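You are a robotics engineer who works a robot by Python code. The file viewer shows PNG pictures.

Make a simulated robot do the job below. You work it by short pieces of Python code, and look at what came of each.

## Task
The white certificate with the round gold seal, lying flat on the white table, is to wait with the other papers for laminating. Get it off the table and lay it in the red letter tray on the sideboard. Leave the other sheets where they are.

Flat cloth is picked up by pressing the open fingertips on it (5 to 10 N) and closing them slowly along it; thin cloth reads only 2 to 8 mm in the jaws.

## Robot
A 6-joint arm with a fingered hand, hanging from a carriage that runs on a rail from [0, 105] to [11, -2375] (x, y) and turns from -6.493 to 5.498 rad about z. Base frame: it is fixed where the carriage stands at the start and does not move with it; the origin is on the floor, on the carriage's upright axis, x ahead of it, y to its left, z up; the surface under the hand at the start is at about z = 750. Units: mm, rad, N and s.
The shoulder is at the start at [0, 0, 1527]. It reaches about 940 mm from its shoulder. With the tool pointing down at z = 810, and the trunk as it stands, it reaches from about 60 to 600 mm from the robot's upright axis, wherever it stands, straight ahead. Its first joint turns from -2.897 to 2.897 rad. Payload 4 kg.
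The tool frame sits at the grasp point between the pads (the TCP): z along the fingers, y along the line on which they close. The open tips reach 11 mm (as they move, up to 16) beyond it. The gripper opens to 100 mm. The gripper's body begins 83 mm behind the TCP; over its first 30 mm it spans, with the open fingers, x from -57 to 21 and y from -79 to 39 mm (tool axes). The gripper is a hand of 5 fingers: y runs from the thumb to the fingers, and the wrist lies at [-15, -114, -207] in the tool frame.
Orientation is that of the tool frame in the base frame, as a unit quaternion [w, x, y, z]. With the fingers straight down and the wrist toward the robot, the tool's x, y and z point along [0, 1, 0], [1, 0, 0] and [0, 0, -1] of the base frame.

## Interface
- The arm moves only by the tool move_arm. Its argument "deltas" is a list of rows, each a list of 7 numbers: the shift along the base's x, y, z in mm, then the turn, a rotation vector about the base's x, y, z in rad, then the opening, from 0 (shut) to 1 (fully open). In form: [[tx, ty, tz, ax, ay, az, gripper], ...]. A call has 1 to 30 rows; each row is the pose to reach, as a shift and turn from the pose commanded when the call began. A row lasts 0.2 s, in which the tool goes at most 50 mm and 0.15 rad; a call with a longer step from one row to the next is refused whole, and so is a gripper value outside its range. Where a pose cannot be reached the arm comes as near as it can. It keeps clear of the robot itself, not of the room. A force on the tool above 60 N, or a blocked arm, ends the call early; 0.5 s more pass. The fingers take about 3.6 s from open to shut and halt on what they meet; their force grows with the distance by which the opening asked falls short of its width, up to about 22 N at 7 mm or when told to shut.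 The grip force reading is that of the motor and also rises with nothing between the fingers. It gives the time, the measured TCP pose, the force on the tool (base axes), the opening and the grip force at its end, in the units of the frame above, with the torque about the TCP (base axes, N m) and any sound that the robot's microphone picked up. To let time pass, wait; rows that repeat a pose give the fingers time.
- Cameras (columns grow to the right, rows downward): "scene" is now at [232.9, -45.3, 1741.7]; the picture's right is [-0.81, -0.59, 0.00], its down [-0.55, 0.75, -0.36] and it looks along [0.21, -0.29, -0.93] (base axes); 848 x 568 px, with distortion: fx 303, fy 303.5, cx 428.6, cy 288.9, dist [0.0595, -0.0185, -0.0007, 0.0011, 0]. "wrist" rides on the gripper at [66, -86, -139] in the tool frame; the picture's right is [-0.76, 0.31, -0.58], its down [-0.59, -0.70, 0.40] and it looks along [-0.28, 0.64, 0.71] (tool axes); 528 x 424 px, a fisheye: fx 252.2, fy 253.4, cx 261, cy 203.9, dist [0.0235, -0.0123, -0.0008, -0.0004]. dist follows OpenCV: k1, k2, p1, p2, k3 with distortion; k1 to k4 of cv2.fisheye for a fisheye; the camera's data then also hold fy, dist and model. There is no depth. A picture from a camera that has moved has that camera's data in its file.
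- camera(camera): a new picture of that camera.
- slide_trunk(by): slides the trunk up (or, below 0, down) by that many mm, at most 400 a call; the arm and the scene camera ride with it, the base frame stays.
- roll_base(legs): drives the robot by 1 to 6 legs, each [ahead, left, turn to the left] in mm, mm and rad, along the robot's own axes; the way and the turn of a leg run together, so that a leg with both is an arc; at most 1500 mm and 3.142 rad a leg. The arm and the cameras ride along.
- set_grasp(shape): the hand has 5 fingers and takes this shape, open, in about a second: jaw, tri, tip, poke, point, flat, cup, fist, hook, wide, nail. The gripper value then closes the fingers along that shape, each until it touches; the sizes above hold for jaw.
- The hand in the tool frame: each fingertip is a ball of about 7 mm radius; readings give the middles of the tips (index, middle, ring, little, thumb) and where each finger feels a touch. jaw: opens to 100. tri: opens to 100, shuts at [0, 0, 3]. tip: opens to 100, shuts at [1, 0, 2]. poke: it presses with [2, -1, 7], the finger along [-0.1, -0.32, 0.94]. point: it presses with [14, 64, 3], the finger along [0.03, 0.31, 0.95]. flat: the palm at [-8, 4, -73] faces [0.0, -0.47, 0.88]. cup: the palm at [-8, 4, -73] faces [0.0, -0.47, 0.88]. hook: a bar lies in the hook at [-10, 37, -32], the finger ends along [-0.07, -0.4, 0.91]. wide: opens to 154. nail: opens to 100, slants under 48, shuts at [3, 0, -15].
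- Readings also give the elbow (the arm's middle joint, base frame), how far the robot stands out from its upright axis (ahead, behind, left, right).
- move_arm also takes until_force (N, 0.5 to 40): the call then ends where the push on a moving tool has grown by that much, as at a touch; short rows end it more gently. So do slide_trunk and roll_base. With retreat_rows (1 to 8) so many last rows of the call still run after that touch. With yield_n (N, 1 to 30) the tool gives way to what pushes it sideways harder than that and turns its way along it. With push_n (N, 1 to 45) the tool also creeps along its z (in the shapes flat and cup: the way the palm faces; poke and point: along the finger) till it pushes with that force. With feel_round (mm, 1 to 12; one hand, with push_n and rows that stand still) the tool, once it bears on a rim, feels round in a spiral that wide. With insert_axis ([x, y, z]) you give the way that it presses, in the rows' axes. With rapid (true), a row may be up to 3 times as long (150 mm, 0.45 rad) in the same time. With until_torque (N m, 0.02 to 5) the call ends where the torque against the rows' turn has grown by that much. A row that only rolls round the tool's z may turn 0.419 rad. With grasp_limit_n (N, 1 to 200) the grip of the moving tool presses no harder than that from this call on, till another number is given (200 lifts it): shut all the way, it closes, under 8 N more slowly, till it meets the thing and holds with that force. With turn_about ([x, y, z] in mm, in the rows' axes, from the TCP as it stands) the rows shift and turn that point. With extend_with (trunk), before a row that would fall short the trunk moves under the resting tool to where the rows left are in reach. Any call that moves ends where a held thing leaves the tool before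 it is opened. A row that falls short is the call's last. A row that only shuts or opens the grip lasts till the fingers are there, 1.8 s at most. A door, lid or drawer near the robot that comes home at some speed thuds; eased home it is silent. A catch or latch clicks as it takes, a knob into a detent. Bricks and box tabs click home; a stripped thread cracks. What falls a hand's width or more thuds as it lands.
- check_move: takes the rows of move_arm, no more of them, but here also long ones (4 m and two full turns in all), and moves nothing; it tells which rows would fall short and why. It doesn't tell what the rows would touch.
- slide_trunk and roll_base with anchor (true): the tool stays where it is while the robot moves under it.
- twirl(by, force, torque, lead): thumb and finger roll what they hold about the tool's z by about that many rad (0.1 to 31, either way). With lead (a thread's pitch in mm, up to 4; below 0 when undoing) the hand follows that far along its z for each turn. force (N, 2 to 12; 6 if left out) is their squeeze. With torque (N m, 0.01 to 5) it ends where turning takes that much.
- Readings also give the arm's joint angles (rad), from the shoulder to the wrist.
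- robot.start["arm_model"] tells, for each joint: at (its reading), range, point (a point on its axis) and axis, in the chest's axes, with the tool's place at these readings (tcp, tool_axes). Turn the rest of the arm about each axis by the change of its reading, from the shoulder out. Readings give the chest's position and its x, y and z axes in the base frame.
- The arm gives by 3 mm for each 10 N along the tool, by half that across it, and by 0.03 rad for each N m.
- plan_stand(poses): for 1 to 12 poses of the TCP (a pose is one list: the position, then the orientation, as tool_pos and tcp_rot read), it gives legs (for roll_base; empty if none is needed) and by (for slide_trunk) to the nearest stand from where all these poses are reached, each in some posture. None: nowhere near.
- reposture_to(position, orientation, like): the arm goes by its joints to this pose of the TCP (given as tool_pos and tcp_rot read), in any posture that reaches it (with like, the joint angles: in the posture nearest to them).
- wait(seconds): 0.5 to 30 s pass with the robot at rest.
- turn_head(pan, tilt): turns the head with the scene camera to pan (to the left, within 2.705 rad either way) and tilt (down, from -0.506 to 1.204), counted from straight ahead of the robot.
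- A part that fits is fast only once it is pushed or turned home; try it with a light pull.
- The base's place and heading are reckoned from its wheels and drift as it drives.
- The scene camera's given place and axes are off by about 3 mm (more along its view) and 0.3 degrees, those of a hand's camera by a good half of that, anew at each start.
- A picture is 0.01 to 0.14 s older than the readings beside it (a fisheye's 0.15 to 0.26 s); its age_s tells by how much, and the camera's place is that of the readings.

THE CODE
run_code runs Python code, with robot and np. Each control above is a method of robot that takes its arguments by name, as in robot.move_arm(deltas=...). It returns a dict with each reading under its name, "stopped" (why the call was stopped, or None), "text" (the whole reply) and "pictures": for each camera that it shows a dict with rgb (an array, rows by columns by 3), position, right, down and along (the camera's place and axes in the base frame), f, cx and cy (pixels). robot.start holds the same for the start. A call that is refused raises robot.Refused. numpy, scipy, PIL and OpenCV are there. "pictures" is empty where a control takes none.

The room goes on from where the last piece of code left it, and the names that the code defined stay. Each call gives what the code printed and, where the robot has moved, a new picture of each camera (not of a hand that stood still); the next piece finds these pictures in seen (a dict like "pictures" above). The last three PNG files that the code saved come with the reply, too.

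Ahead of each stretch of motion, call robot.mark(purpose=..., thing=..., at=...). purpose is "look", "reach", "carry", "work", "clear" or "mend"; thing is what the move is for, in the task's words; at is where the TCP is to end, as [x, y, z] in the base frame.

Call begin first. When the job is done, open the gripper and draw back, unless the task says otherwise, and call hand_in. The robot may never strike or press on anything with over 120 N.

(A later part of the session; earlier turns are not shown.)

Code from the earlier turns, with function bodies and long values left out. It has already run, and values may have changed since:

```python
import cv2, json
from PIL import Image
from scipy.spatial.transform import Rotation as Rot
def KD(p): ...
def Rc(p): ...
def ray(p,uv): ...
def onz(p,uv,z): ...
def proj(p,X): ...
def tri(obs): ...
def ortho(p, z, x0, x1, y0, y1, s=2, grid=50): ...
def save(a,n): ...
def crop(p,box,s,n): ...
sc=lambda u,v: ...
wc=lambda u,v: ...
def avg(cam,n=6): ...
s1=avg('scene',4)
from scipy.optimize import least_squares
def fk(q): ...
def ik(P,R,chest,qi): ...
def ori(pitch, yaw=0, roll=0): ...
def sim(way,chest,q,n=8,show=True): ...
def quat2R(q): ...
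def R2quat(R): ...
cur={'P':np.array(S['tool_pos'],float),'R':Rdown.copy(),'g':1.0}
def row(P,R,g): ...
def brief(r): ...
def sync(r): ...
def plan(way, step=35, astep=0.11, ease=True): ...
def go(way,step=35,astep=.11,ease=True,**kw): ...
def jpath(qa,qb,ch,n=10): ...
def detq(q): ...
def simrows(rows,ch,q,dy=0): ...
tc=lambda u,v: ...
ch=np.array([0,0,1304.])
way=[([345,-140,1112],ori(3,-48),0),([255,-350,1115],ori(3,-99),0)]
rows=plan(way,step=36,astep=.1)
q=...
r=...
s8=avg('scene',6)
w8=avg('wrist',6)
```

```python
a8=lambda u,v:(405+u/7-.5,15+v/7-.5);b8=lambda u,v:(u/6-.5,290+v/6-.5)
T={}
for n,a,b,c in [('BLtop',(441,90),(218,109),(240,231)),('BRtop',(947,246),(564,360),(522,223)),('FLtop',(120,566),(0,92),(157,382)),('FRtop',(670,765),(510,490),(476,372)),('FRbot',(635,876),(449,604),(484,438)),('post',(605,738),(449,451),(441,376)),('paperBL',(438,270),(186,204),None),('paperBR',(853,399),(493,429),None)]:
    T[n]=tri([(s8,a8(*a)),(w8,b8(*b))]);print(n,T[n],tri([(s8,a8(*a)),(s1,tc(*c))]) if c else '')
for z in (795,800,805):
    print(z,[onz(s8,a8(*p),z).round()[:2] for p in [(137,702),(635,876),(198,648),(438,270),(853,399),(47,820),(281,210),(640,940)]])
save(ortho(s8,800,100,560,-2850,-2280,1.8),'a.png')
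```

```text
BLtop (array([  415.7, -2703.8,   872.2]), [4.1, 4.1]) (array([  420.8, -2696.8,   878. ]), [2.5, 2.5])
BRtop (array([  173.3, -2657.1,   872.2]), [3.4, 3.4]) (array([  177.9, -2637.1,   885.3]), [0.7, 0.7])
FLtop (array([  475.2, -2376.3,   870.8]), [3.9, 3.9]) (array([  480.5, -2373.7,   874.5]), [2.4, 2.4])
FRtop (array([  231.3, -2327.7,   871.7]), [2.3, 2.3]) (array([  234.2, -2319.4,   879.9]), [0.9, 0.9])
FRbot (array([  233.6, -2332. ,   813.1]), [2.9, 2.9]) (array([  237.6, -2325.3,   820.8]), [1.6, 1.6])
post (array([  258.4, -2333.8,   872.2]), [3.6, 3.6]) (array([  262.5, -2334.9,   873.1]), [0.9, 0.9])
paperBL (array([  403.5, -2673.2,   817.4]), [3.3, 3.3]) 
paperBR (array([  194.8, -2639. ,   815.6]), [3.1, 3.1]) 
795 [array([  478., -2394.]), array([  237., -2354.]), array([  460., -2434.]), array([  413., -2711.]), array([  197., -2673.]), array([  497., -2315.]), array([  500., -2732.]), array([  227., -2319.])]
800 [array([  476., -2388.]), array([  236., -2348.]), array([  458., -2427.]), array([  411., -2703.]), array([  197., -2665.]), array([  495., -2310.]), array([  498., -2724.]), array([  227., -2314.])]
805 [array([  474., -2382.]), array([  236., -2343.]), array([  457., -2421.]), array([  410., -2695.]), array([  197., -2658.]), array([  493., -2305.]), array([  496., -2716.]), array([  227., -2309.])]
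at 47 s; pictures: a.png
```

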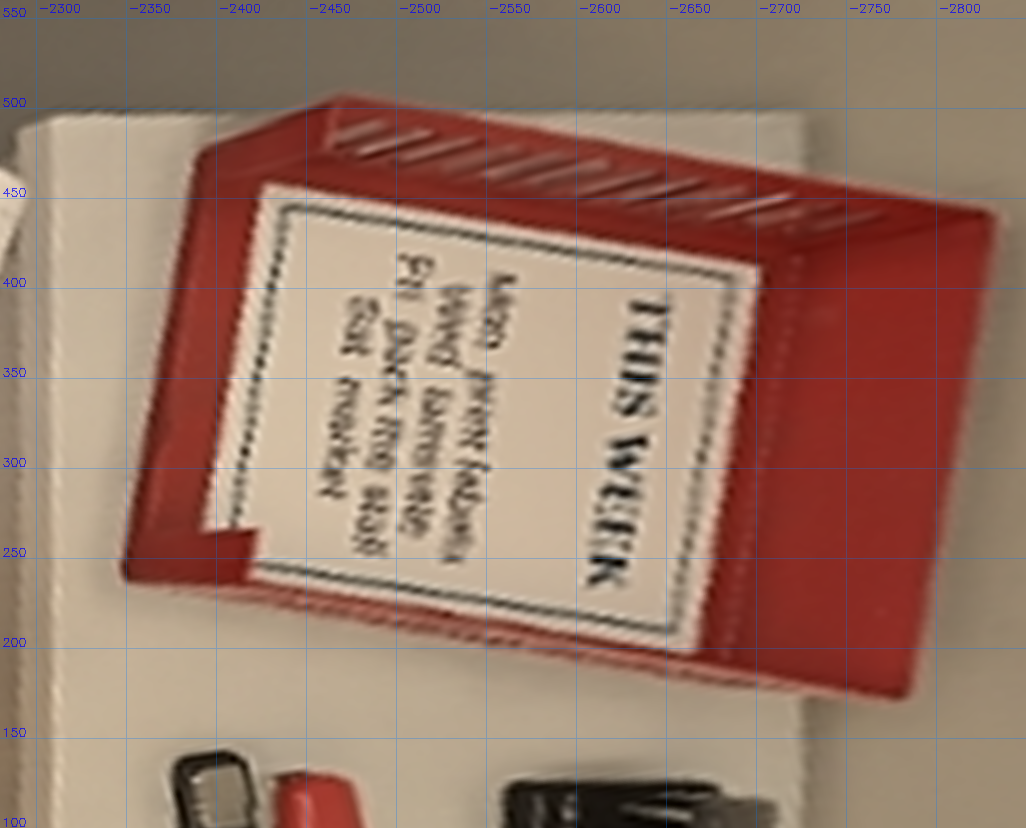

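```python
P8=np.array(r['tool_pos']);R8=quat2R(r['tcp_rot']);yaw8=np.degrees(np.arctan2(R8[1,2],R8[0,2]));print(yaw8)
H=Rot.from_euler('z',yaw8,degrees=True).as_matrix()
for a,b in [((386,197.5),(125,148)),((532,199),(371,329.5))]:
    X,e=tri([(s8,a),(w8,b)]);print(((X-P8)@H).round(),e)
for uv in [(57,313),(207,424)]:
    print([((w8['position']+t*ray(w8,uv)-P8)@H).round().tolist() for t in (300,320,340,360)])
crop(s8,(370,120,550,280),6,'a.png')
ty=-100.2;u=np.array([np.cos(np.radians(ty)),np.sin(np.radians(ty)),0]);lv=np.array([-u[1],u[0],0]);F=np.array([355,-2352,0.])
TP=lambda d,l,z:F+u*d+lv*l+np.array([0,0,z])
for cz in (1304,1230,1190):
  for by in (-1820,-1870,-1920):
    print(cz,by)
    for d,z,pt in [(140,1040,6),(135,980,10),(65,890,22),(52,850,35),(-30,852,38),(-80,900,38)]:
        qq,e=ik(TP(d,0,z),ori(pt,-98),np.array([9,by,cz]),[.6,.2,0,1.2,.8,.5,.0]);print('    ',d,z,pt,qq.round(2),round(e,1),round(detq(qq),2),(fk(qq)[2][3]+[9,by,cz]).round())
```

```text
-98.35124315730761
[-23. 107.  -6.] [3.5, 3.5]
[  17. -125.   14.] [33.4, 33.4]
[[151.0, 105.0, -116.0], [171.0, 107.0, -119.0], [191.0, 110.0, -122.0], [210.0, 113.0, -124.0]]
[[110.0, -80.0, -145.0], [127.0, -89.0, -150.0], [144.0, -99.0, -154.0], [161.0, -109.0, -159.0]]
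1304 -1820
     140 1040 6 [0.81 0.82 0.   0.41 1.1  0.72 0.34] 4.1 0.0 [  215. -2036.  1080.]
     135 980 10 [0.8  0.77 0.   0.39 1.09 0.67 0.38] 18.6 0.0 [  209. -2025.  1065.]
     65 890 22 [0.66 0.69 0.   0.36 1.21 0.47 0.49] 12.8 0.0 [  220. -1983.  1043.]
     52 850 35 [0.63 0.64 0.   0.5  1.13 0.23 0.39] 0.0 -0.38 [  211. -1969.  1028.]
     -30 852 38 [0.47 0.43 0.   0.93 1.25 0.05 0.2 ] 0.0 -1.03 [  178. -1906.   983.]
     -80 900 38 [ 0.35  0.35  0.    1.24  1.36 -0.02 -0.02] 0.0 -1.3 [  163. -1876.   969.]
1304 -1870
     140 1040 6 [0.75 0.58 0.   0.89 1.02 0.6  0.1 ] 0.0 -0.84 [  181. -2029.  1014.]
     135 980 10 [0.72 0.73 0.   0.42 1.24 0.66 0.45] 1.5 0.0 [  216. -2050.  1051.]
     65 890 22 [0.56 0.62 0.   0.44 1.33 0.43 0.51] 0.0 -0.12 [  218. -2002.  1025.]
     52 850 35 [0.54 0.47 0.   0.82 1.19 0.14 0.27] 0.0 -0.86 [  181. -1974.   990.]
     -30 852 38 [0.36 0.36 0.   1.05 1.35 0.02 0.16] 0.0 -1.09 [  164. -1928.   970.]
     -80 900 38 [ 0.24  0.3   0.    1.32  1.47 -0.02 -0.05] 2.5 -1.26 [  151. -1905.   961.]
1304 -1920
     140 1040 6 [ 0.67  0.44  0.    1.13  1.04  0.54 -0.  ] 0.0 -1.1 [  160. -2040.   985.]
     135 980 10 [0.64 0.49 0.   0.89 1.17 0.56 0.2 ] 0.0 -0.75 [  175. -2044.   994.]
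     65 890 22 [0.46 0.44 0.   0.8  1.35 0.35 0.34] 0.0 -0.65 [  181. -2006.   984.]
     52 850 35 [0.44 0.37 0.   0.97 1.29 0.1  0.22] 0.0 -1.0 [  163. -1992.   972.]
     -30 852 38 [ 0.24  0.31  0.    1.13  1.47 -0.    0.13] 1.2 -1.09 [  152. -1955.   961.]
     -80 900 38 [ 0.16  0.21  0.    1.46  1.47 -0.03 -0.1 ] 30.9 -1.23 [  120. -1938.   948.]
1230 -1820
     140 1040 6 [ 0.83  0.66  0.    1.    0.85  0.49 -0.07] 0.0 -1.23 [  183. -2009.   960.]
     135 980 10 [0.8  0.67 0.   0.82 0.94 0.52 0.07] 0.0 -0.89 [  190. -2007.   963.]
     65 890 22 [0.66 0.52 0.   0.95 1.07 0.31 0.09] 0.0 -1.08 [  181. -1954.   928.]
     52 850 35 [0.64 0.49 0.   1.06 1.07 0.05 0.02] 0.0 -1.33 [  175. -1943.   919.]
     -30 852 38 [ 0.47  0.38  0.    1.28  1.25 -0.05 -0.09] 0.0 -1.42 [  164. -1898.   900.]
     -80 900 38 [ 0.35  0.36  0.    1.51  1.37 -0.08 -0.29] 0.0 -1.47 [  165. -1877.   896.]
1230 -1870
     140 1040 6 [ 0.76  0.53  0.    1.23  0.87  0.42 -0.17] 0.0 -1.48 [  168. -2021.   928.]
     135 980 10 [ 0.73  0.52  0.    1.1   0.96  0.44 -0.04] 0.0 -1.25 [  170. -2016.   927.]
     65 890 22 [0.57 0.41 0.   1.13 1.14 0.27 0.02] 0.0 -1.23 [  163. -1969.   905.]
     52 850 35 [ 0.54  0.39  0.    1.22  1.17  0.02 -0.04] 0.0 -1.39 [  160. -1961.   901.]
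     -30 852 38 [ 0.36  0.32  0.    1.39  1.36 -0.05 -0.13] 0.0 -1.38 [  153. -1924.   890.]
     -80 900 38 [ 0.24  0.31  0.    1.59  1.47 -0.05 -0.33] 4.9 -1.39 [  153. -1906.   888.]
1230 -1920
     140 1040 6 [ 0.68  0.42  0.    1.41  0.92  0.39 -0.24] 0.0 -1.53 [  154. -2037.   907.]
     135 980 10 [ 0.65  0.41  0.    1.29  1.01  0.41 -0.12] 0.0 -1.37 [  154. -2031.   905.]
     65 890 22 [ 0.47  0.33  0.    1.27  1.23  0.25 -0.03] 0.0 -1.26 [  148. -1991.   891.]
     52 850 35 [ 0.44  0.32  0.    1.34  1.27  0.01 -0.08] 0.0 -1.37 [  146. -1984.   889.]
     -30 852 38 [ 0.24  0.27  0.    1.46  1.47 -0.03 -0.17] 2.5 -1.32 [  142. -1953.   883.]
     -80 900 38 [ 0.16  0.22  0.    1.71  1.47 -0.03 -0.35] 32.7 -1.3 [  125. -1939.   876.]
1190 -1820
     140 1040 6 [ 0.83  0.65  0.    1.14  0.8   0.39 -0.18] 0.0 -1.53 [  181. -2009.   918.]
     135 980 10 [ 0.81  0.64  0.    1.03  0.87  0.41 -0.08] 0.0 -1.31 [  182. -2001.   914.]
     65 890 22 [ 0.67  0.49  0.    1.14  1.03  0.23 -0.06] 0.0 -1.39 [  173. -1949.   881.]
     52 850 35 [ 0.64  0.47  0.    1.22  1.07 -0.02 -0.11] 0.0 -1.53 [  172. -1941.   877.]
     -30 852 38 [ 0.47  0.39  0.    1.42  1.26 -0.09 -0.23] 0.0 -1.51 [  166. -1899.   861.]
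     -80 900 38 [ 0.35  0.39  0.    1.62  1.39 -0.1  -0.43] 0.0 -1.5 [  173. -1880.   861.]
1190 -1870
     140 1040 6 [ 0.76  0.54  0.    1.35  0.83  0.34 -0.27] 0.0 -1.67 [  169. -2024.   890.]
     135 980 10 [ 0.74  0.51  0.    1.25  0.9   0.36 -0.17] 0.0 -1.51 [  167. -2014.   884.]
     65 890 22 [ 0.57  0.4   0.    1.3   1.11  0.21 -0.12] 0.0 -1.44 [  158. -1967.   862.]
     52 850 35 [ 0.54  0.39  0.    1.37  1.17 -0.04 -0.17] 0.0 -1.52 [  159. -1961.   861.]
     -30 852 38 [ 0.36  0.33  0.    1.52  1.37 -0.08 -0.28] 0.0 -1.44 [  156. -1925.   852.]
     -80 900 38 [ 0.24  0.33  0.    1.71  1.47 -0.06 -0.47] 6.8 -1.41 [  161. -1908.   852.]
1190 -1920
     140 1040 6 [ 0.68  0.44  0.    1.52  0.88  0.32 -0.35] 0.0 -1.67 [  158. -2041.   870.]
     135 980 10 [ 0.66  0.41  0.    1.42  0.96  0.33 -0.24] 0.0 -1.55 [  153. -2031.   864.]
     65 890 22 [ 0.47  0.32  0.    1.43  1.2   0.2  -0.17] 0.0 -1.41 [  145. -1989.   849.]
     52 850 35 [ 0.44  0.32  0.    1.48  1.27 -0.03 -0.22] 0.0 -1.46 [  147. -1985.   850.]
     -30 852 38 [ 0.24  0.28  0.    1.6   1.47 -0.05 -0.31] 4.0 -1.37 [  145. -1954.   844.]
     -80 900 38 [ 0.16  0.25  0.    1.81  1.47 -0.03 -0.49] 33.8 -1.31 [  135. -1941.   839.]
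at 47 s; pictures: a.png
```

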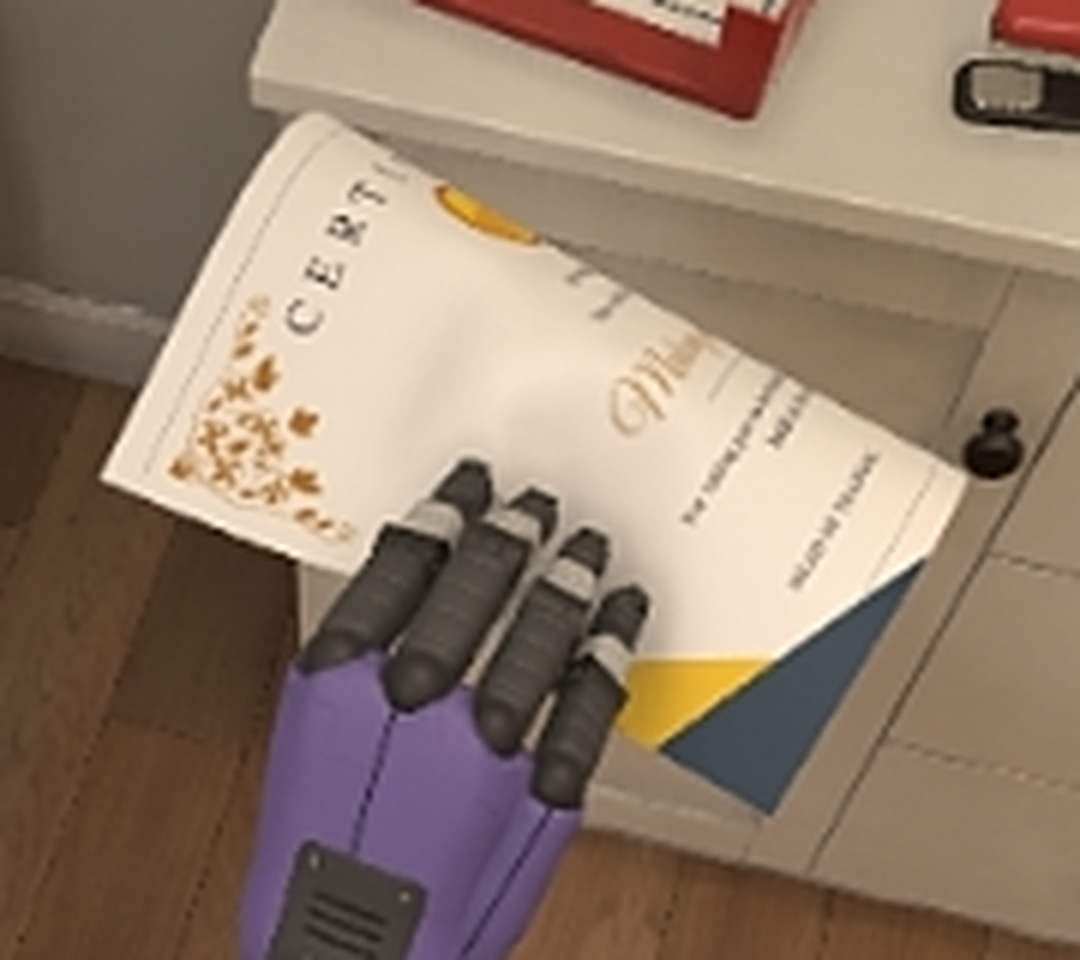

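```python
X,e=tri([(s8,(498.2,255.7)),(w8,(371,329.5))]);print(((X-P8)@H).round(),e)
robot.mark(purpose="carry",thing="white certificate to the red letter tray",at=TP(128,-4,1040).round().tolist())
r=robot.roll_base(legs=[[0,-340,0]]);brief(r);print(r['robot x, y, heading']);sync(r)
way=[(TP(128,-4,1112),ori(3,-100),0)]
t=robot.check_move(deltas=plan(way,step=28))['text'];print(t)
if not r['stopped'] and t.startswith('every'):
    r=go(way,step=28)
    if not r['stopped']:
        r=robot.slide_trunk(by=-72);brief(r);sync(r)
```

```text
[-39. -93. -22.] [0.6, 0.6]
{'stopped': None, 'clock': 50.0, 'tool_pos': [265.4, -2191.3, 1115.2], 'ft_force': [0.1, -0.4, -0.1], 'ft_torque': [-0.01, -0.03, -0.02], 'width': 0.0, 'finger_force': 13.7, 'joint angles': [0.218, -0.017, 0.0, 2.018, 1.248, 0.504, -0.492], 'chest position': [8.9, -1842.8, 1303.1]}
    tcp_rot: [0.685, 0.725, -0.056, -0.051]
    fingertips: [[7.3, 6.3, 1.8], [-9.5, 0.3, 4.3], [-26.8, -1.1, -0.3], [-42.6, 2.6, -12.6], [0.8, -4.4, 3.3]]
[10.4, -1844.7, 0.002]
every row is in reach
fingertips at the last pose, as now bent (base frame): [[335.0, -2481.0, 1117.0], [318.0, -2480.0, 1112.0], [302.0, -2473.0, 1110.0], [288.0, -2457.0, 1114.0], [329.0, -2481.0, 1107.0]]
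{'stopped': None, 'clock': 53.4, 'tool_pos': [328.1, -2477.9, 1111.9], 'ft_force': [-0.9, 0.2, 0.0], 'ft_torque': [0.01, -0.01, -0.01], 'width': 0.0, 'finger_force': 13.5, 'joint angles': [0.78, 0.6, 0.0, 1.063, 0.923, 0.541, -0.082], 'chest position': [8.9, -1843.2, 1303.1]}
    tcp_rot: [0.686, 0.723, -0.065, -0.058]
    fingertips: [[7.3, 6.3, 1.8], [-9.5, 0.3, 4.3], [-26.8, -1.1, -0.3], [-42.6, 2.6, -12.6], [0.8, -4.4, 3.3]]
    joints allow a turn about the tool's z of: [0.175, -2.443]
{'stopped': None, 'clock': 54.8, 'tool_pos': [327.9, -2477.4, 1040.3], 'ft_force': [0.9, 0.4, -0.2], 'ft_torque': [0.02, 0.02, 0.01], 'width': 0.0, 'finger_force': 13.9, 'joint angles': [0.78, 0.599, 0.0, 1.068, 0.923, 0.538, -0.086], 'chest position': [8.0, -1843.3, 1231.4]}
    tcp_rot: [0.686, 0.723, -0.065, -0.058]
    fingertips: [[7.3, 6.3, 1.8], [-9.5, 0.3, 4.3], [-26.8, -1.1, -0.3], [-42.6, 2.6, -12.6], [0.8, -4.4, 3.3]]
at 55 s; pictures: scene, wrist
```

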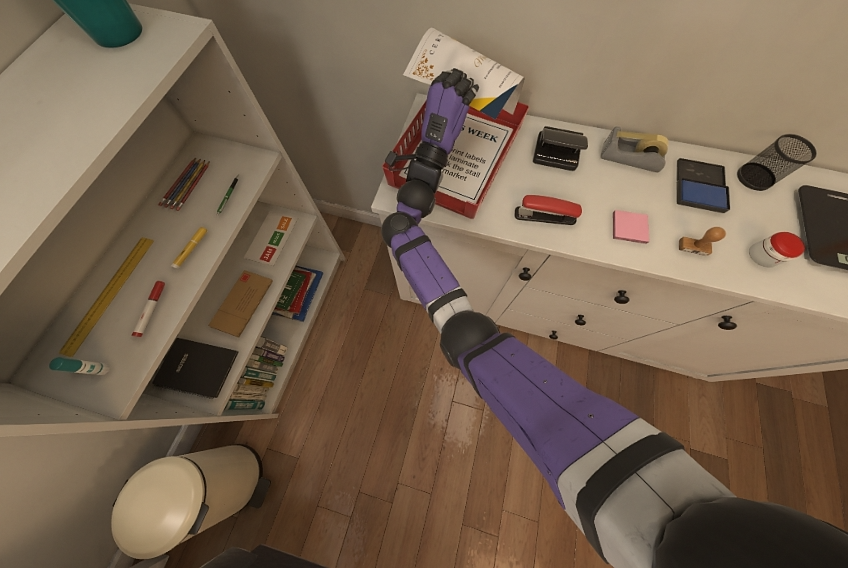

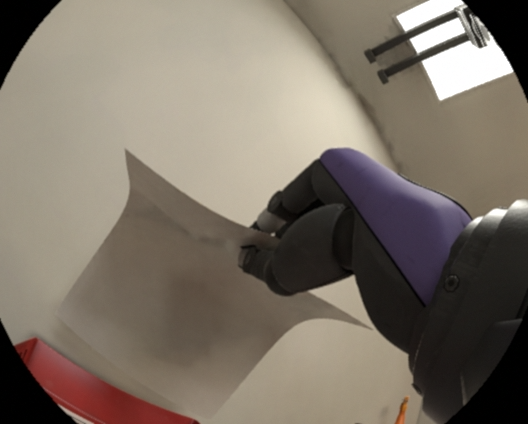

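```python
s9=avg('scene',6);w9=avg('wrist',6)
def tray_lines():
    L=[]
    c=[(0,125),(335,125),(335,-125),(0,-125)]
    for i in range(4):
        a,b=c[i],c[(i+1)%4]
        if i<3:L.append((TP(*a,872),TP(*b,872)))
        L.append((TP(*a,811),TP(*b,811)));L.append((TP(*a,811),TP(*a,872)))
    return L
def overlay(p,box,s,n,lines=True,gam=.8):
    im=np.array(Image.fromarray((255*(p['rgb']/255.)**gam).astype(np.uint8)).crop(box).resize((int((box[2]-box[0])*s),int((box[3]-box[1])*s)),Image.LANCZOS))
    if lines:
        for a,b in tray_lines():
            uv=(proj(p,np.linspace(a,b,14))+.5-box[:2])*s
            for x in uv: cv2.circle(im,tuple(int(v) for v in x),1,(0,255,255),-1)
    save(im,n)
toT=lambda X:np.array([(X-F)@u,(X-F)@lv,X[2]]).round(1)
overlay(s9,(365,15,555,230),5,'a.png');overlay(w9,(0,250,260,424),4,'b.png')
```

```text
at 56 s; pictures: a.png, b.png
```

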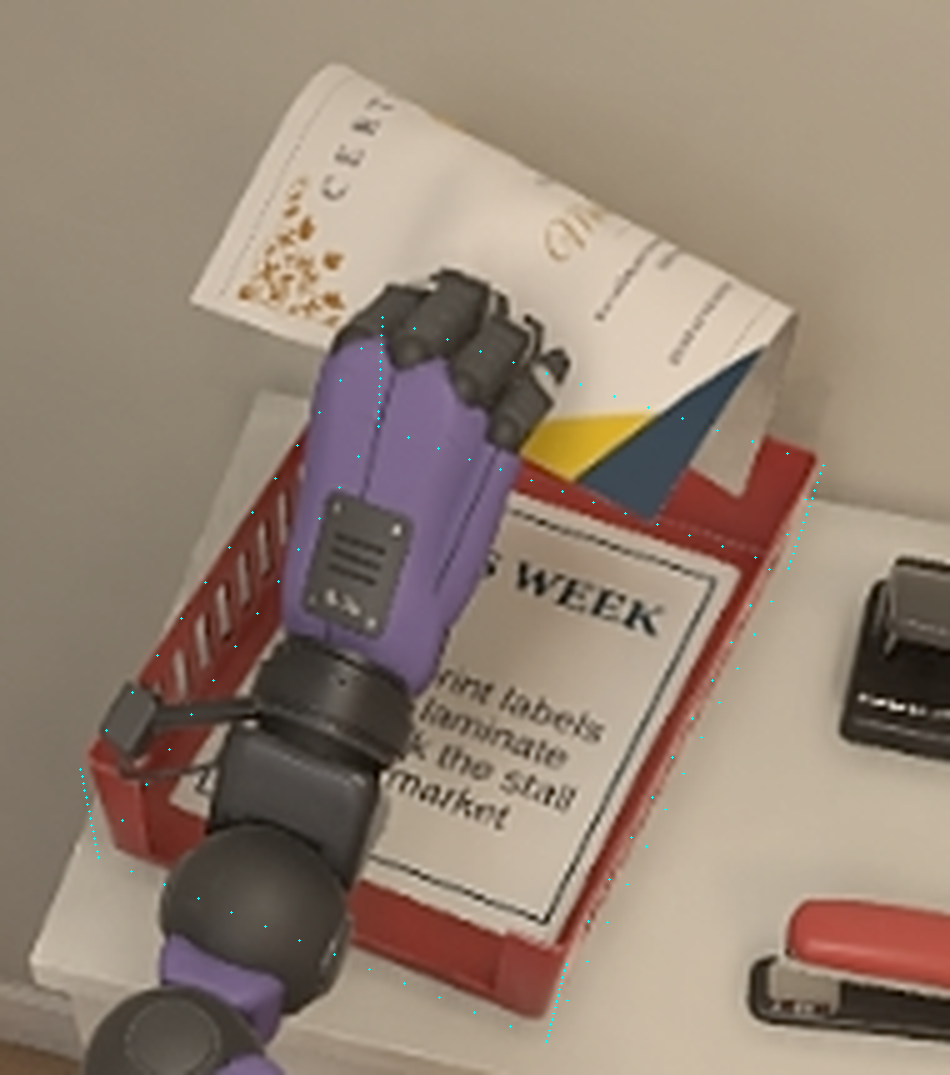

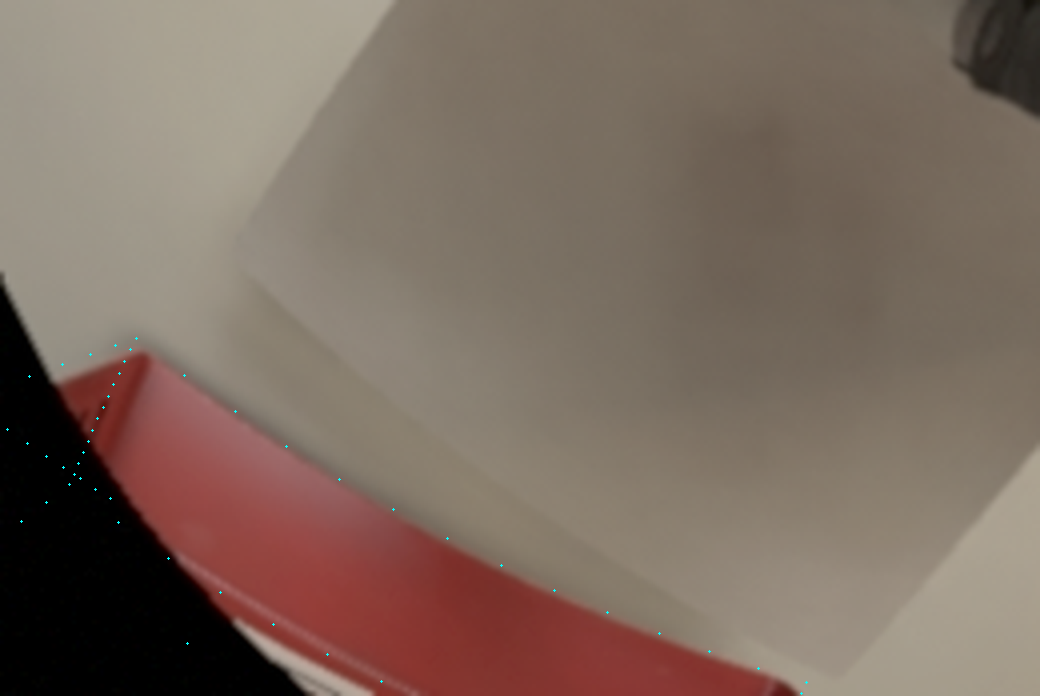

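```python
a9=lambda u_,v:(365+u_/5-.5,15+v/5-.5);b9=lambda u_,v:(u_/4-.5,250+v/4-.5)
X,e=tri([(s9,a9(741,499)),(w9,b9(838,680))]);print('sheet far right',toT(X),e);FRc=X
for t in (300,310,320,330,340):
    Y=w9['position']+t*ray(w9,b9(226,252));print('far left',toT(Y),np.linalg.norm(Y-FRc).round())
X,e=tri([(s9,a9(816,455)),(w9,b9(786,680))]);print('BRtop',toT(X),e)
X,e=tri([(s9,a9(190,298)),(w9,(124.7,148))]);print('near left',toT(X),e)
X,e=tri([(s9,a9(653,522)),(w9,(371.5,329.3))]);print('near right',toT(X),e)
obs=[(s9,a9(816,455),(1,-1,1)),(s9,a9(563,952),(0,-1,1)),(s9,a9(541,1021),(0,-1,0)),(s9,a9(88,757),(0,1,1)),(s9,a9(114,848),(0,1,0)),(w9,b9(144,351),(1,1,1)),(w9,b9(786,680),(1,-1,1))]
obs8=[(s8,a8(441,90),(1,1,1)),(s8,a8(947,246),(1,-1,1)),(s8,a8(120,566),(0,1,1)),(s8,a8(670,765),(0,-1,1)),(s8,a8(635,876),(0,-1,0)),(s8,a8(137,702),(0,1,0)),(w8,b8(218,109),(1,1,1)),(w8,b8(564,360),(1,-1,1)),(w8,b8(510,490),(0,-1,1)),(w8,b8(449,604),(0,-1,0))]
def res(x):
    fx,fy,yw,L,W,z0,z1,ox,oy=x;uu=np.array([np.cos(np.radians(yw)),np.sin(np.radians(yw)),0]);ll=np.array([-uu[1],uu[0],0]);o=[]
    for ob,off in((obs,0),(obs8,1)):
        for p,uv,(a,b,c) in ob:
            o+=list(proj(p,np.array([fx+off*ox,fy+off*oy,z1 if c else z0])+uu*L*a+ll*W/2*b)[0]-uv)
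    return np.r_[o,ox/4,oy/4]
f=least_squares(res,[355,-2352,-100,335,250,811,872,0,0]);print(f.x.round(1),f.fun.round(1))
```

```text
sheet far right [269.9 -99.5 892.5] [0.1, 0.1]
far left [277.6 104.1 923.1] 206.0
far left [287.4 105.6 921.8] 208.0
far left [297.2 107.  920.5] 210.0
far left [307.  108.4 919.2] 213.0
far left [316.8 109.9 917.9] 216.0
BRtop [ 341.4 -119.5  869.8] [1.1, 1.1]
near left [ 100.9  102.  1031.5] [2.2, 2.2]
near right [  89.2  -98.1 1017.5] [0.6, 0.6]
[ 3.5510e+02 -2.3607e+03 -1.0030e+02  3.3500e+02  2.4510e+02  8.1060e+02
  8.6900e+02 -1.6000e+00  4.5000e+00] [ 1.   0.5  0.2 -0.1  1.   0.9  0.8  0.9 -1.2 -0.4 -0.4 -1.3  0.2 -0.3
  1.7  1.1  0.9  0.5  1.8  0.7  0.3 -0.4  0.9  0.8 -0.3 -0.6 -0.7 -0.1
 -1.1 -0.4 -1.9 -1.1 -1.  -0.4 -0.4  1.1]
at 56 s; pictures: none, as the robot has not moved
```

```python
F=np.array([355,-2360,0.])
def tray_lines():
    L=[];c=[(0,122.5),(335,122.5),(335,-122.5),(0,-122.5)]
    for i in range(4):
        a,b=c[i],c[(i+1)%4]
        if i<3:L.append((TP(*a,870),TP(*b,870)))
        L.append((TP(*a,811),TP(*b,811)));L.append((TP(*a,811),TP(*a,870)))
    return L
robot.mark(purpose="carry",thing="white certificate into the red letter tray",at=TP(60,-5,858).round().tolist())
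way=[(TP(136,-6,978),ori(8,-100),0),(TP(112,-6,932),ori(13,-100),0)]
t=robot.check_move(deltas=plan(way,step=12))['text'];print(t)
if t.startswith('every'): r=go(way,step=12)
```

```text
every row is in reach
fingertips at the last pose, as now bent (base frame): [[336.0, -2473.0, 937.0], [319.0, -2471.0, 931.0], [303.0, -2464.0, 931.0], [289.0, -2449.0, 936.0], [330.0, -2472.0, 927.0]]
{'stopped': None, 'clock': 59.1, 'tool_pos': [329.6, -2469.7, 932.3], 'ft_force': [0.3, -0.3, -0.5], 'ft_torque': [0.01, 0.0, 0.0], 'width': 0.0, 'finger_force': 13.8, 'joint angles': [0.733, 0.627, 0.0, 0.766, 1.091, 0.513, 0.166], 'chest position': [7.9, -1843.2, 1231.4]}
    tcp_rot: [0.622, 0.779, -0.066, -0.057]
    fingertips: [[7.3, 6.3, 1.8], [-9.5, 0.3, 4.3], [-26.8, -1.1, -0.3], [-42.6, 2.6, -12.6], [0.8, -4.4, 3.3]]
    joints allow a turn about the tool's z of: [0.0, -2.443]
at 59 s; pictures: scene, wrist
```

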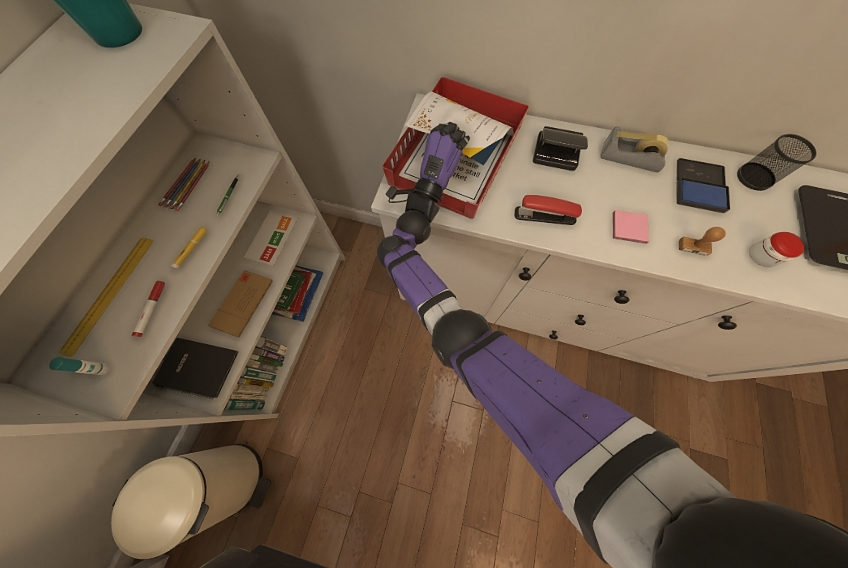

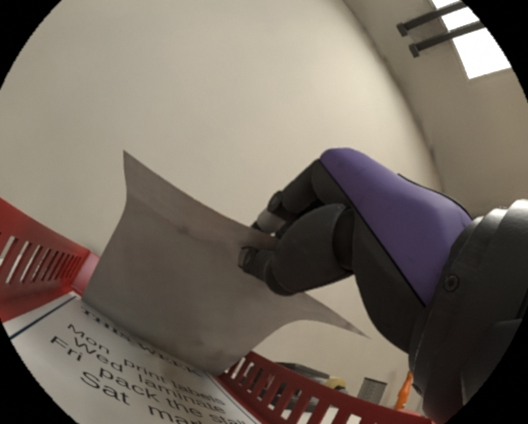

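```python
s10=avg('scene',4);w10=avg('wrist',4)
overlay(s10,(370,65,545,230),6,'a.png');overlay(w10,(0,190,400,424),2.8,'b.png')
for uv in [(82,299),(214,376),(72,291)]: print(toT(onz(w10,uv,815)))
```

```text
[271.5  85.1 815. ]
[250.8 -94.4 815. ]
[274.  100.3 815. ]
at 59 s; pictures: a.png, b.png
```

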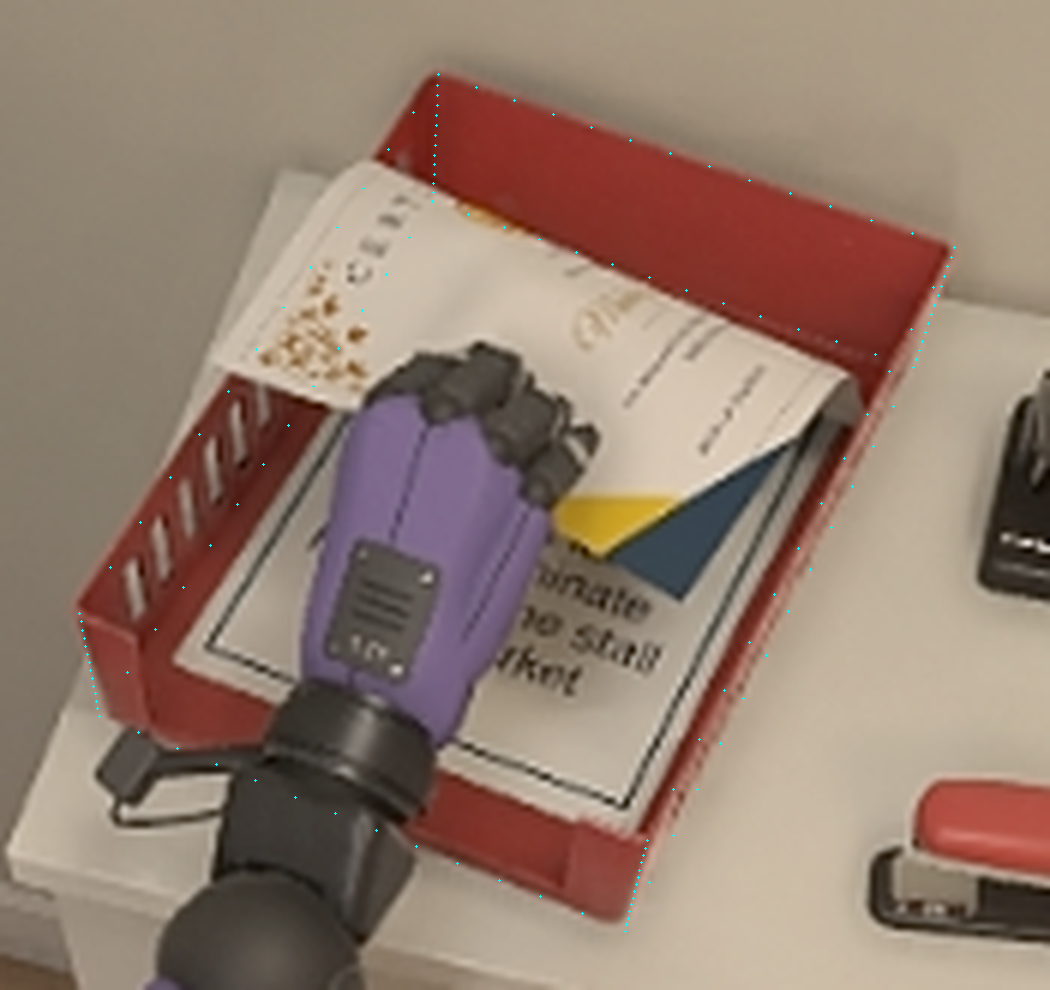

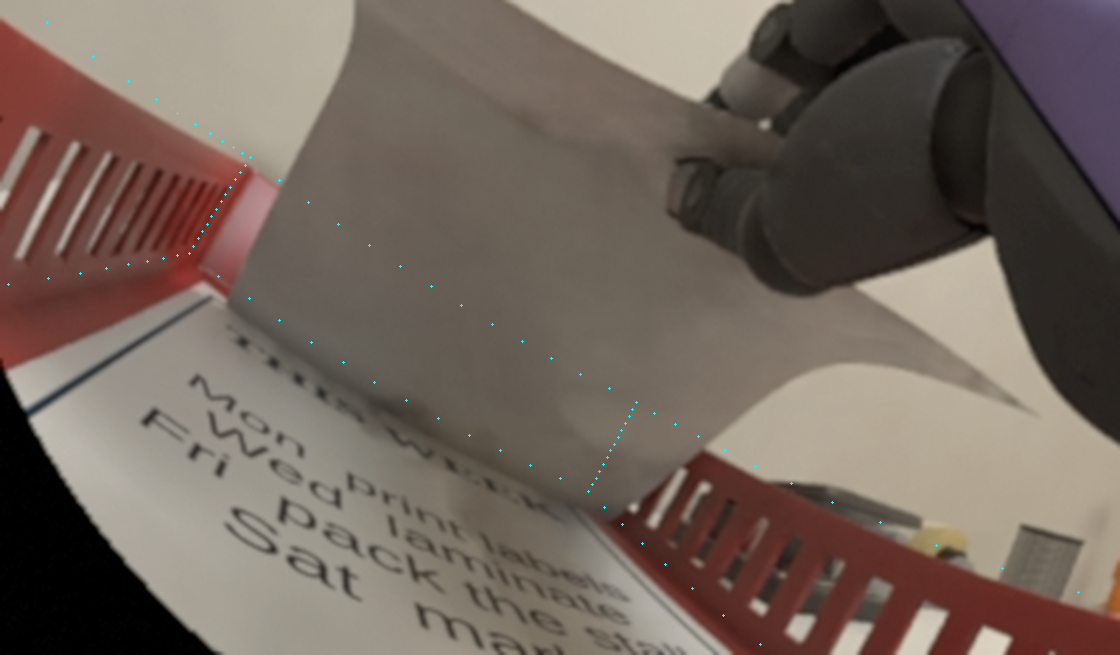

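```python
b10=lambda u_,v:(u_/2.8-.5,190+v/2.8-.5)
for o in [[(s9,a9(715,578)),(w10,b10(578,510))],[(s8,a8(447,290)),(w10,b10(212,297))],[(s8,a8(372,592)),(w10,b10(258,530))]]:
    X,e=tri(o);print(toT(X),e)
way=[(TP(80,-5,890),ori(22,-98),0),(TP(58,-4,853),ori(34,-97),0)]
t=robot.check_move(deltas=plan(way,step=10,astep=.05))['text'];print(t)
if t.startswith('every'): r=go(way,step=10,astep=.05)
s11=avg('scene',4);w11=avg('wrist',4)
overlay(s11,(370,65,545,230),6,'a.png',False);overlay(w11,(0,100,440,424),2.5,'b.png',False)
```

```text
[295.8 -97.8 811.5] [6.6, 6.6]
[302.1  99.6 808. ] [2.3, 2.3]
[ 92.3  47.  817. ] [1.2, 1.2]
every row is in reach
fingertips at the last pose, as now bent (base frame): [[347.0, -2422.0, 856.0], [331.0, -2419.0, 851.0], [314.0, -2412.0, 852.0], [299.0, -2401.0, 861.0], [342.0, -2417.0, 847.0]]
{'stopped': None, 'clock': 62.0, 'tool_pos': [339.7, -2416.8, 853.2], 'ft_force': [-0.6, -0.1, 0.1], 'ft_torque': [0.02, 0.02, 0.01], 'width': 0.0, 'finger_force': 14.5, 'joint angles': [0.637, 0.431, 0.0, 1.145, 1.056, 0.051, -0.01], 'chest position': [7.7, -1843.3, 1231.4]}
    tcp_rot: [0.469, 0.881, -0.051, -0.03]
    fingertips: [[6.7, 6.1, 2.2], [-9.4, 2.5, 4.9], [-26.8, -1.1, -0.3], [-42.6, 2.6, -12.6], [1.0, -3.6, 3.0]]
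    joints allow a turn about the tool's z of: [0.524, -2.618]
at 62 s; pictures: scene, wrist, a.png, b.png
```

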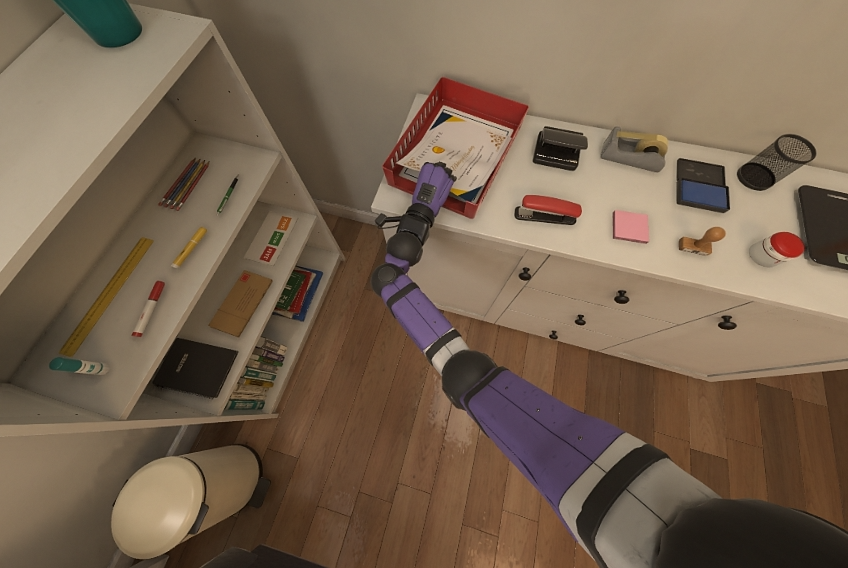

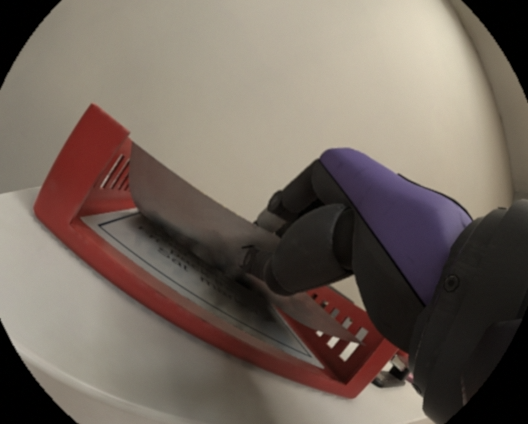

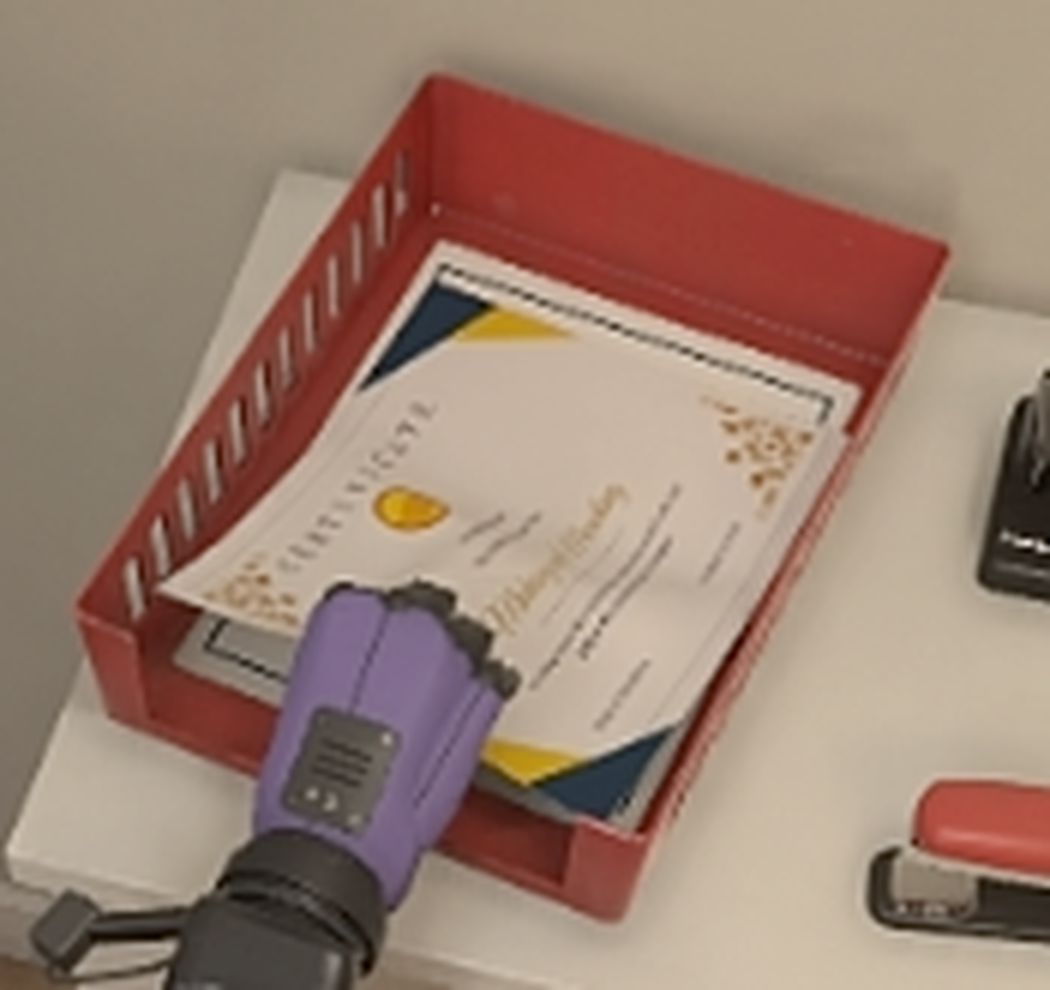

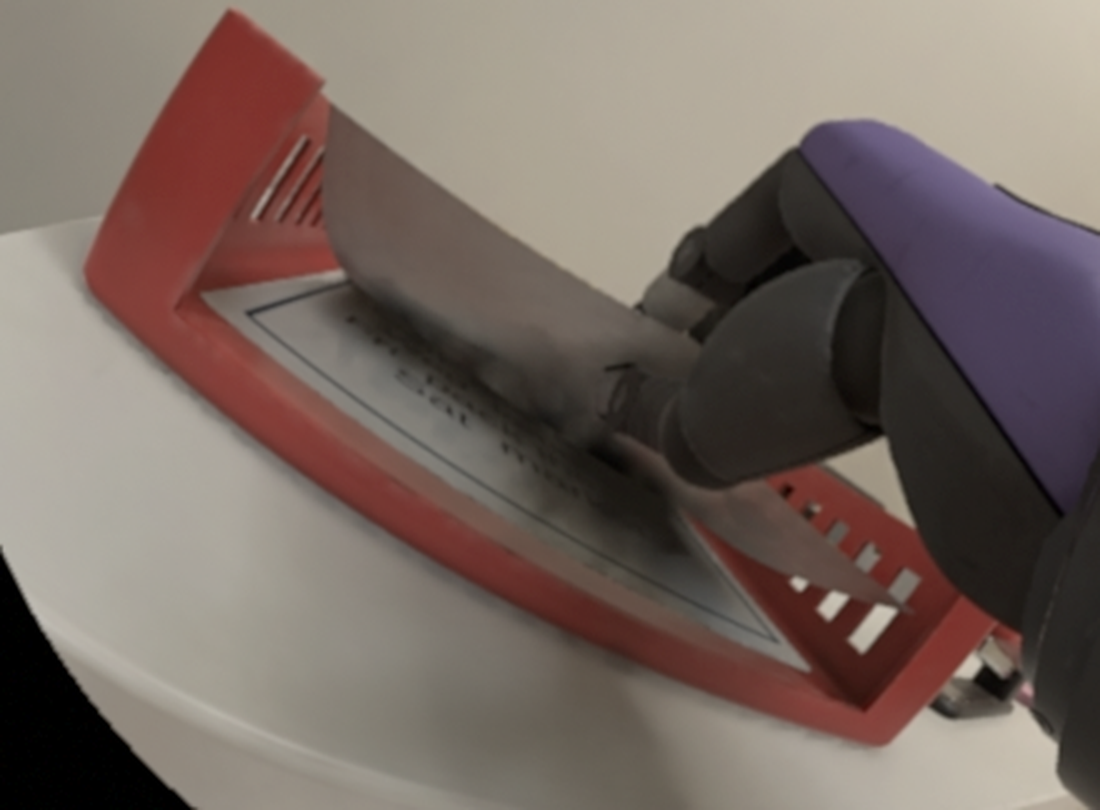

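```python
a11=lambda u_,v:(370+u_/6-.5,65+v/6-.5);b11=lambda u_,v:(u_/2.5-.5,100+v/2.5-.5)
for n,a,b in [('paper FL',(171,663),(201,294)),('frame FL',(206,647),(248,314)),('post top',(76,604),(231,8)),('lip',(150,716),(178,316)),('sheet NL',(156,586),(330,101))]:
    X,e=tri([(s11,a11(*a)),(w11,b11(*b))]);print(n,toT(X),e)
print('far corners',toT(onz(s11,a11(432,283),813)),toT(onz(s11,a11(851,437),813)),'paper',toT(onz(s11,a11(438,238),813)),toT(onz(s11,a11(862,387),813)))
wt=dict(w11);wt.update(position=np.array([66,-86,-139.]),right=[-.76,.31,-.58],down=[-.59,-.70,.40],along=[-.28,.64,.71])
for nm,uvs in [('shut',[(241,269),(265,281),(275,293),(290,295),(350,273)]),('0.4',[(233,305),(260,314),(278,324),(292,323),(352,283)])]:
    for uv in uvs:
        d=ray(wt,uv);X=wt['position']+d*((0-66)/d[0]);print(nm,X.round(),[(ori(p)@X).round()[[0,2]].tolist() for p in (34,42)])
```

```text
paper FL [ 40.8 105.6 807.8] [3.9, 3.9]
frame FL [ 54.8  95.8 807.6] [4.0, 4.0]
post top [  8.9 125.9 865.1] [3.4, 3.4]
lip [  8.6  97.4 812.6] [4.7, 4.7]
sheet NL [ 30.7 101.9 864.1] [3.0, 3.0]
far corners [285.6  99.7 813. ] [ 282.3 -111.6  813. ] paper [312.7 109.4 813. ] [ 312.1 -105.5  813. ]
shut [  0. -10.  13.] [[6.0, -16.0], [3.0, -16.0]]
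shut [  0. -27. -25.] [[-36.0, -9.0], [-37.0, -4.0]]
shut [  0. -37. -38.] [[-52.0, -9.0], [-53.0, -2.0]]
shut [  0. -40. -51.] [[-65.0, -5.0], [-65.0, 4.0]]
shut [  0. -37. -85.] [[-91.0, 17.0], [-87.0, 29.0]]
0.4 [  0. -40.   3.] [[-20.0, -35.0], [-24.0, -32.0]]
0.4 [  0. -48. -31.] [[-53.0, -22.0], [-55.0, -15.0]]
0.4 [  0. -54. -49.] [[-71.0, -18.0], [-73.0, -8.0]]
0.4 [  0. -54. -58.] [[-78.0, -13.0], [-79.0, -2.0]]
0.4 [  0. -41. -86.] [[-95.0, 14.0], [-92.0, 27.0]]
at 62 s; pictures: none, as the robot has not moved
```

```python
robot.mark(purpose="carry",thing="white certificate into the red letter tray",at=TP(80,-2,852).round().tolist())
r=go([(TP(80,-2,852),ori(37,-97),0)],step=7,astep=.05)
robot.mark(purpose="clear",thing="white certificate in the red letter tray",at=TP(80,-2,852).round().tolist())
r=robot.move_arm(deltas=[[0,0,0,0,0,0,.28]]);cur['g']=.28;brief(r)
s12=avg('scene',4);w12=avg('wrist',4)
overlay(s12,(370,65,545,230),6,'a.png',False);overlay(w12,(0,100,440,424),2.5,'b.png',False)
```

```text
{'stopped': None, 'clock': 63.5, 'tool_pos': [338.6, -2438.6, 851.1], 'ft_force': [0.2, 0.6, 1.0], 'ft_torque': [-0.02, -0.03, -0.03], 'width': 0.0, 'finger_force': 14.1, 'joint angles': [0.682, 0.469, 0.0, 1.119, 1.011, -0.009, -0.021], 'chest position': [7.9, -1843.2, 1231.4]}
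    tcp_rot: [0.445, 0.893, -0.05, -0.028]
    fingertips: [[6.7, 6.1, 2.2], [-9.4, 2.5, 4.9], [-26.8, -1.1, -0.3], [-42.6, 2.6, -12.6], [1.0, -3.6, 3.0]]
    joints allow a turn about the tool's z of: [0.349, -2.793]
{'stopped': None, 'clock': 64.7, 'tool_pos': [338.4, -2438.5, 850.9], 'ft_force': [0.6, -0.3, -0.5], 'ft_torque': [0.0, 0.01, -0.01], 'width': 26.8, 'finger_force': 0.0, 'joint angles': [0.682, 0.468, 0.0, 1.119, 1.011, -0.009, -0.021], 'chest position': [7.9, -1843.2, 1231.4]}
    tcp_rot: [0.445, 0.893, -0.051, -0.029]
    mean force: [0.12, -0.08, -0.08]
    fingertips: [[5.6, 21.2, 3.5], [-11.1, 20.9, 3.9], [-26.5, 21.2, -0.5], [-43.0, 24.2, -11.8], [-0.2, -21.5, 3.7]]
    joints allow a turn about the tool's z of: [0.349, -2.793]
at 65 s; pictures: scene, wrist, a.png, b.png
```

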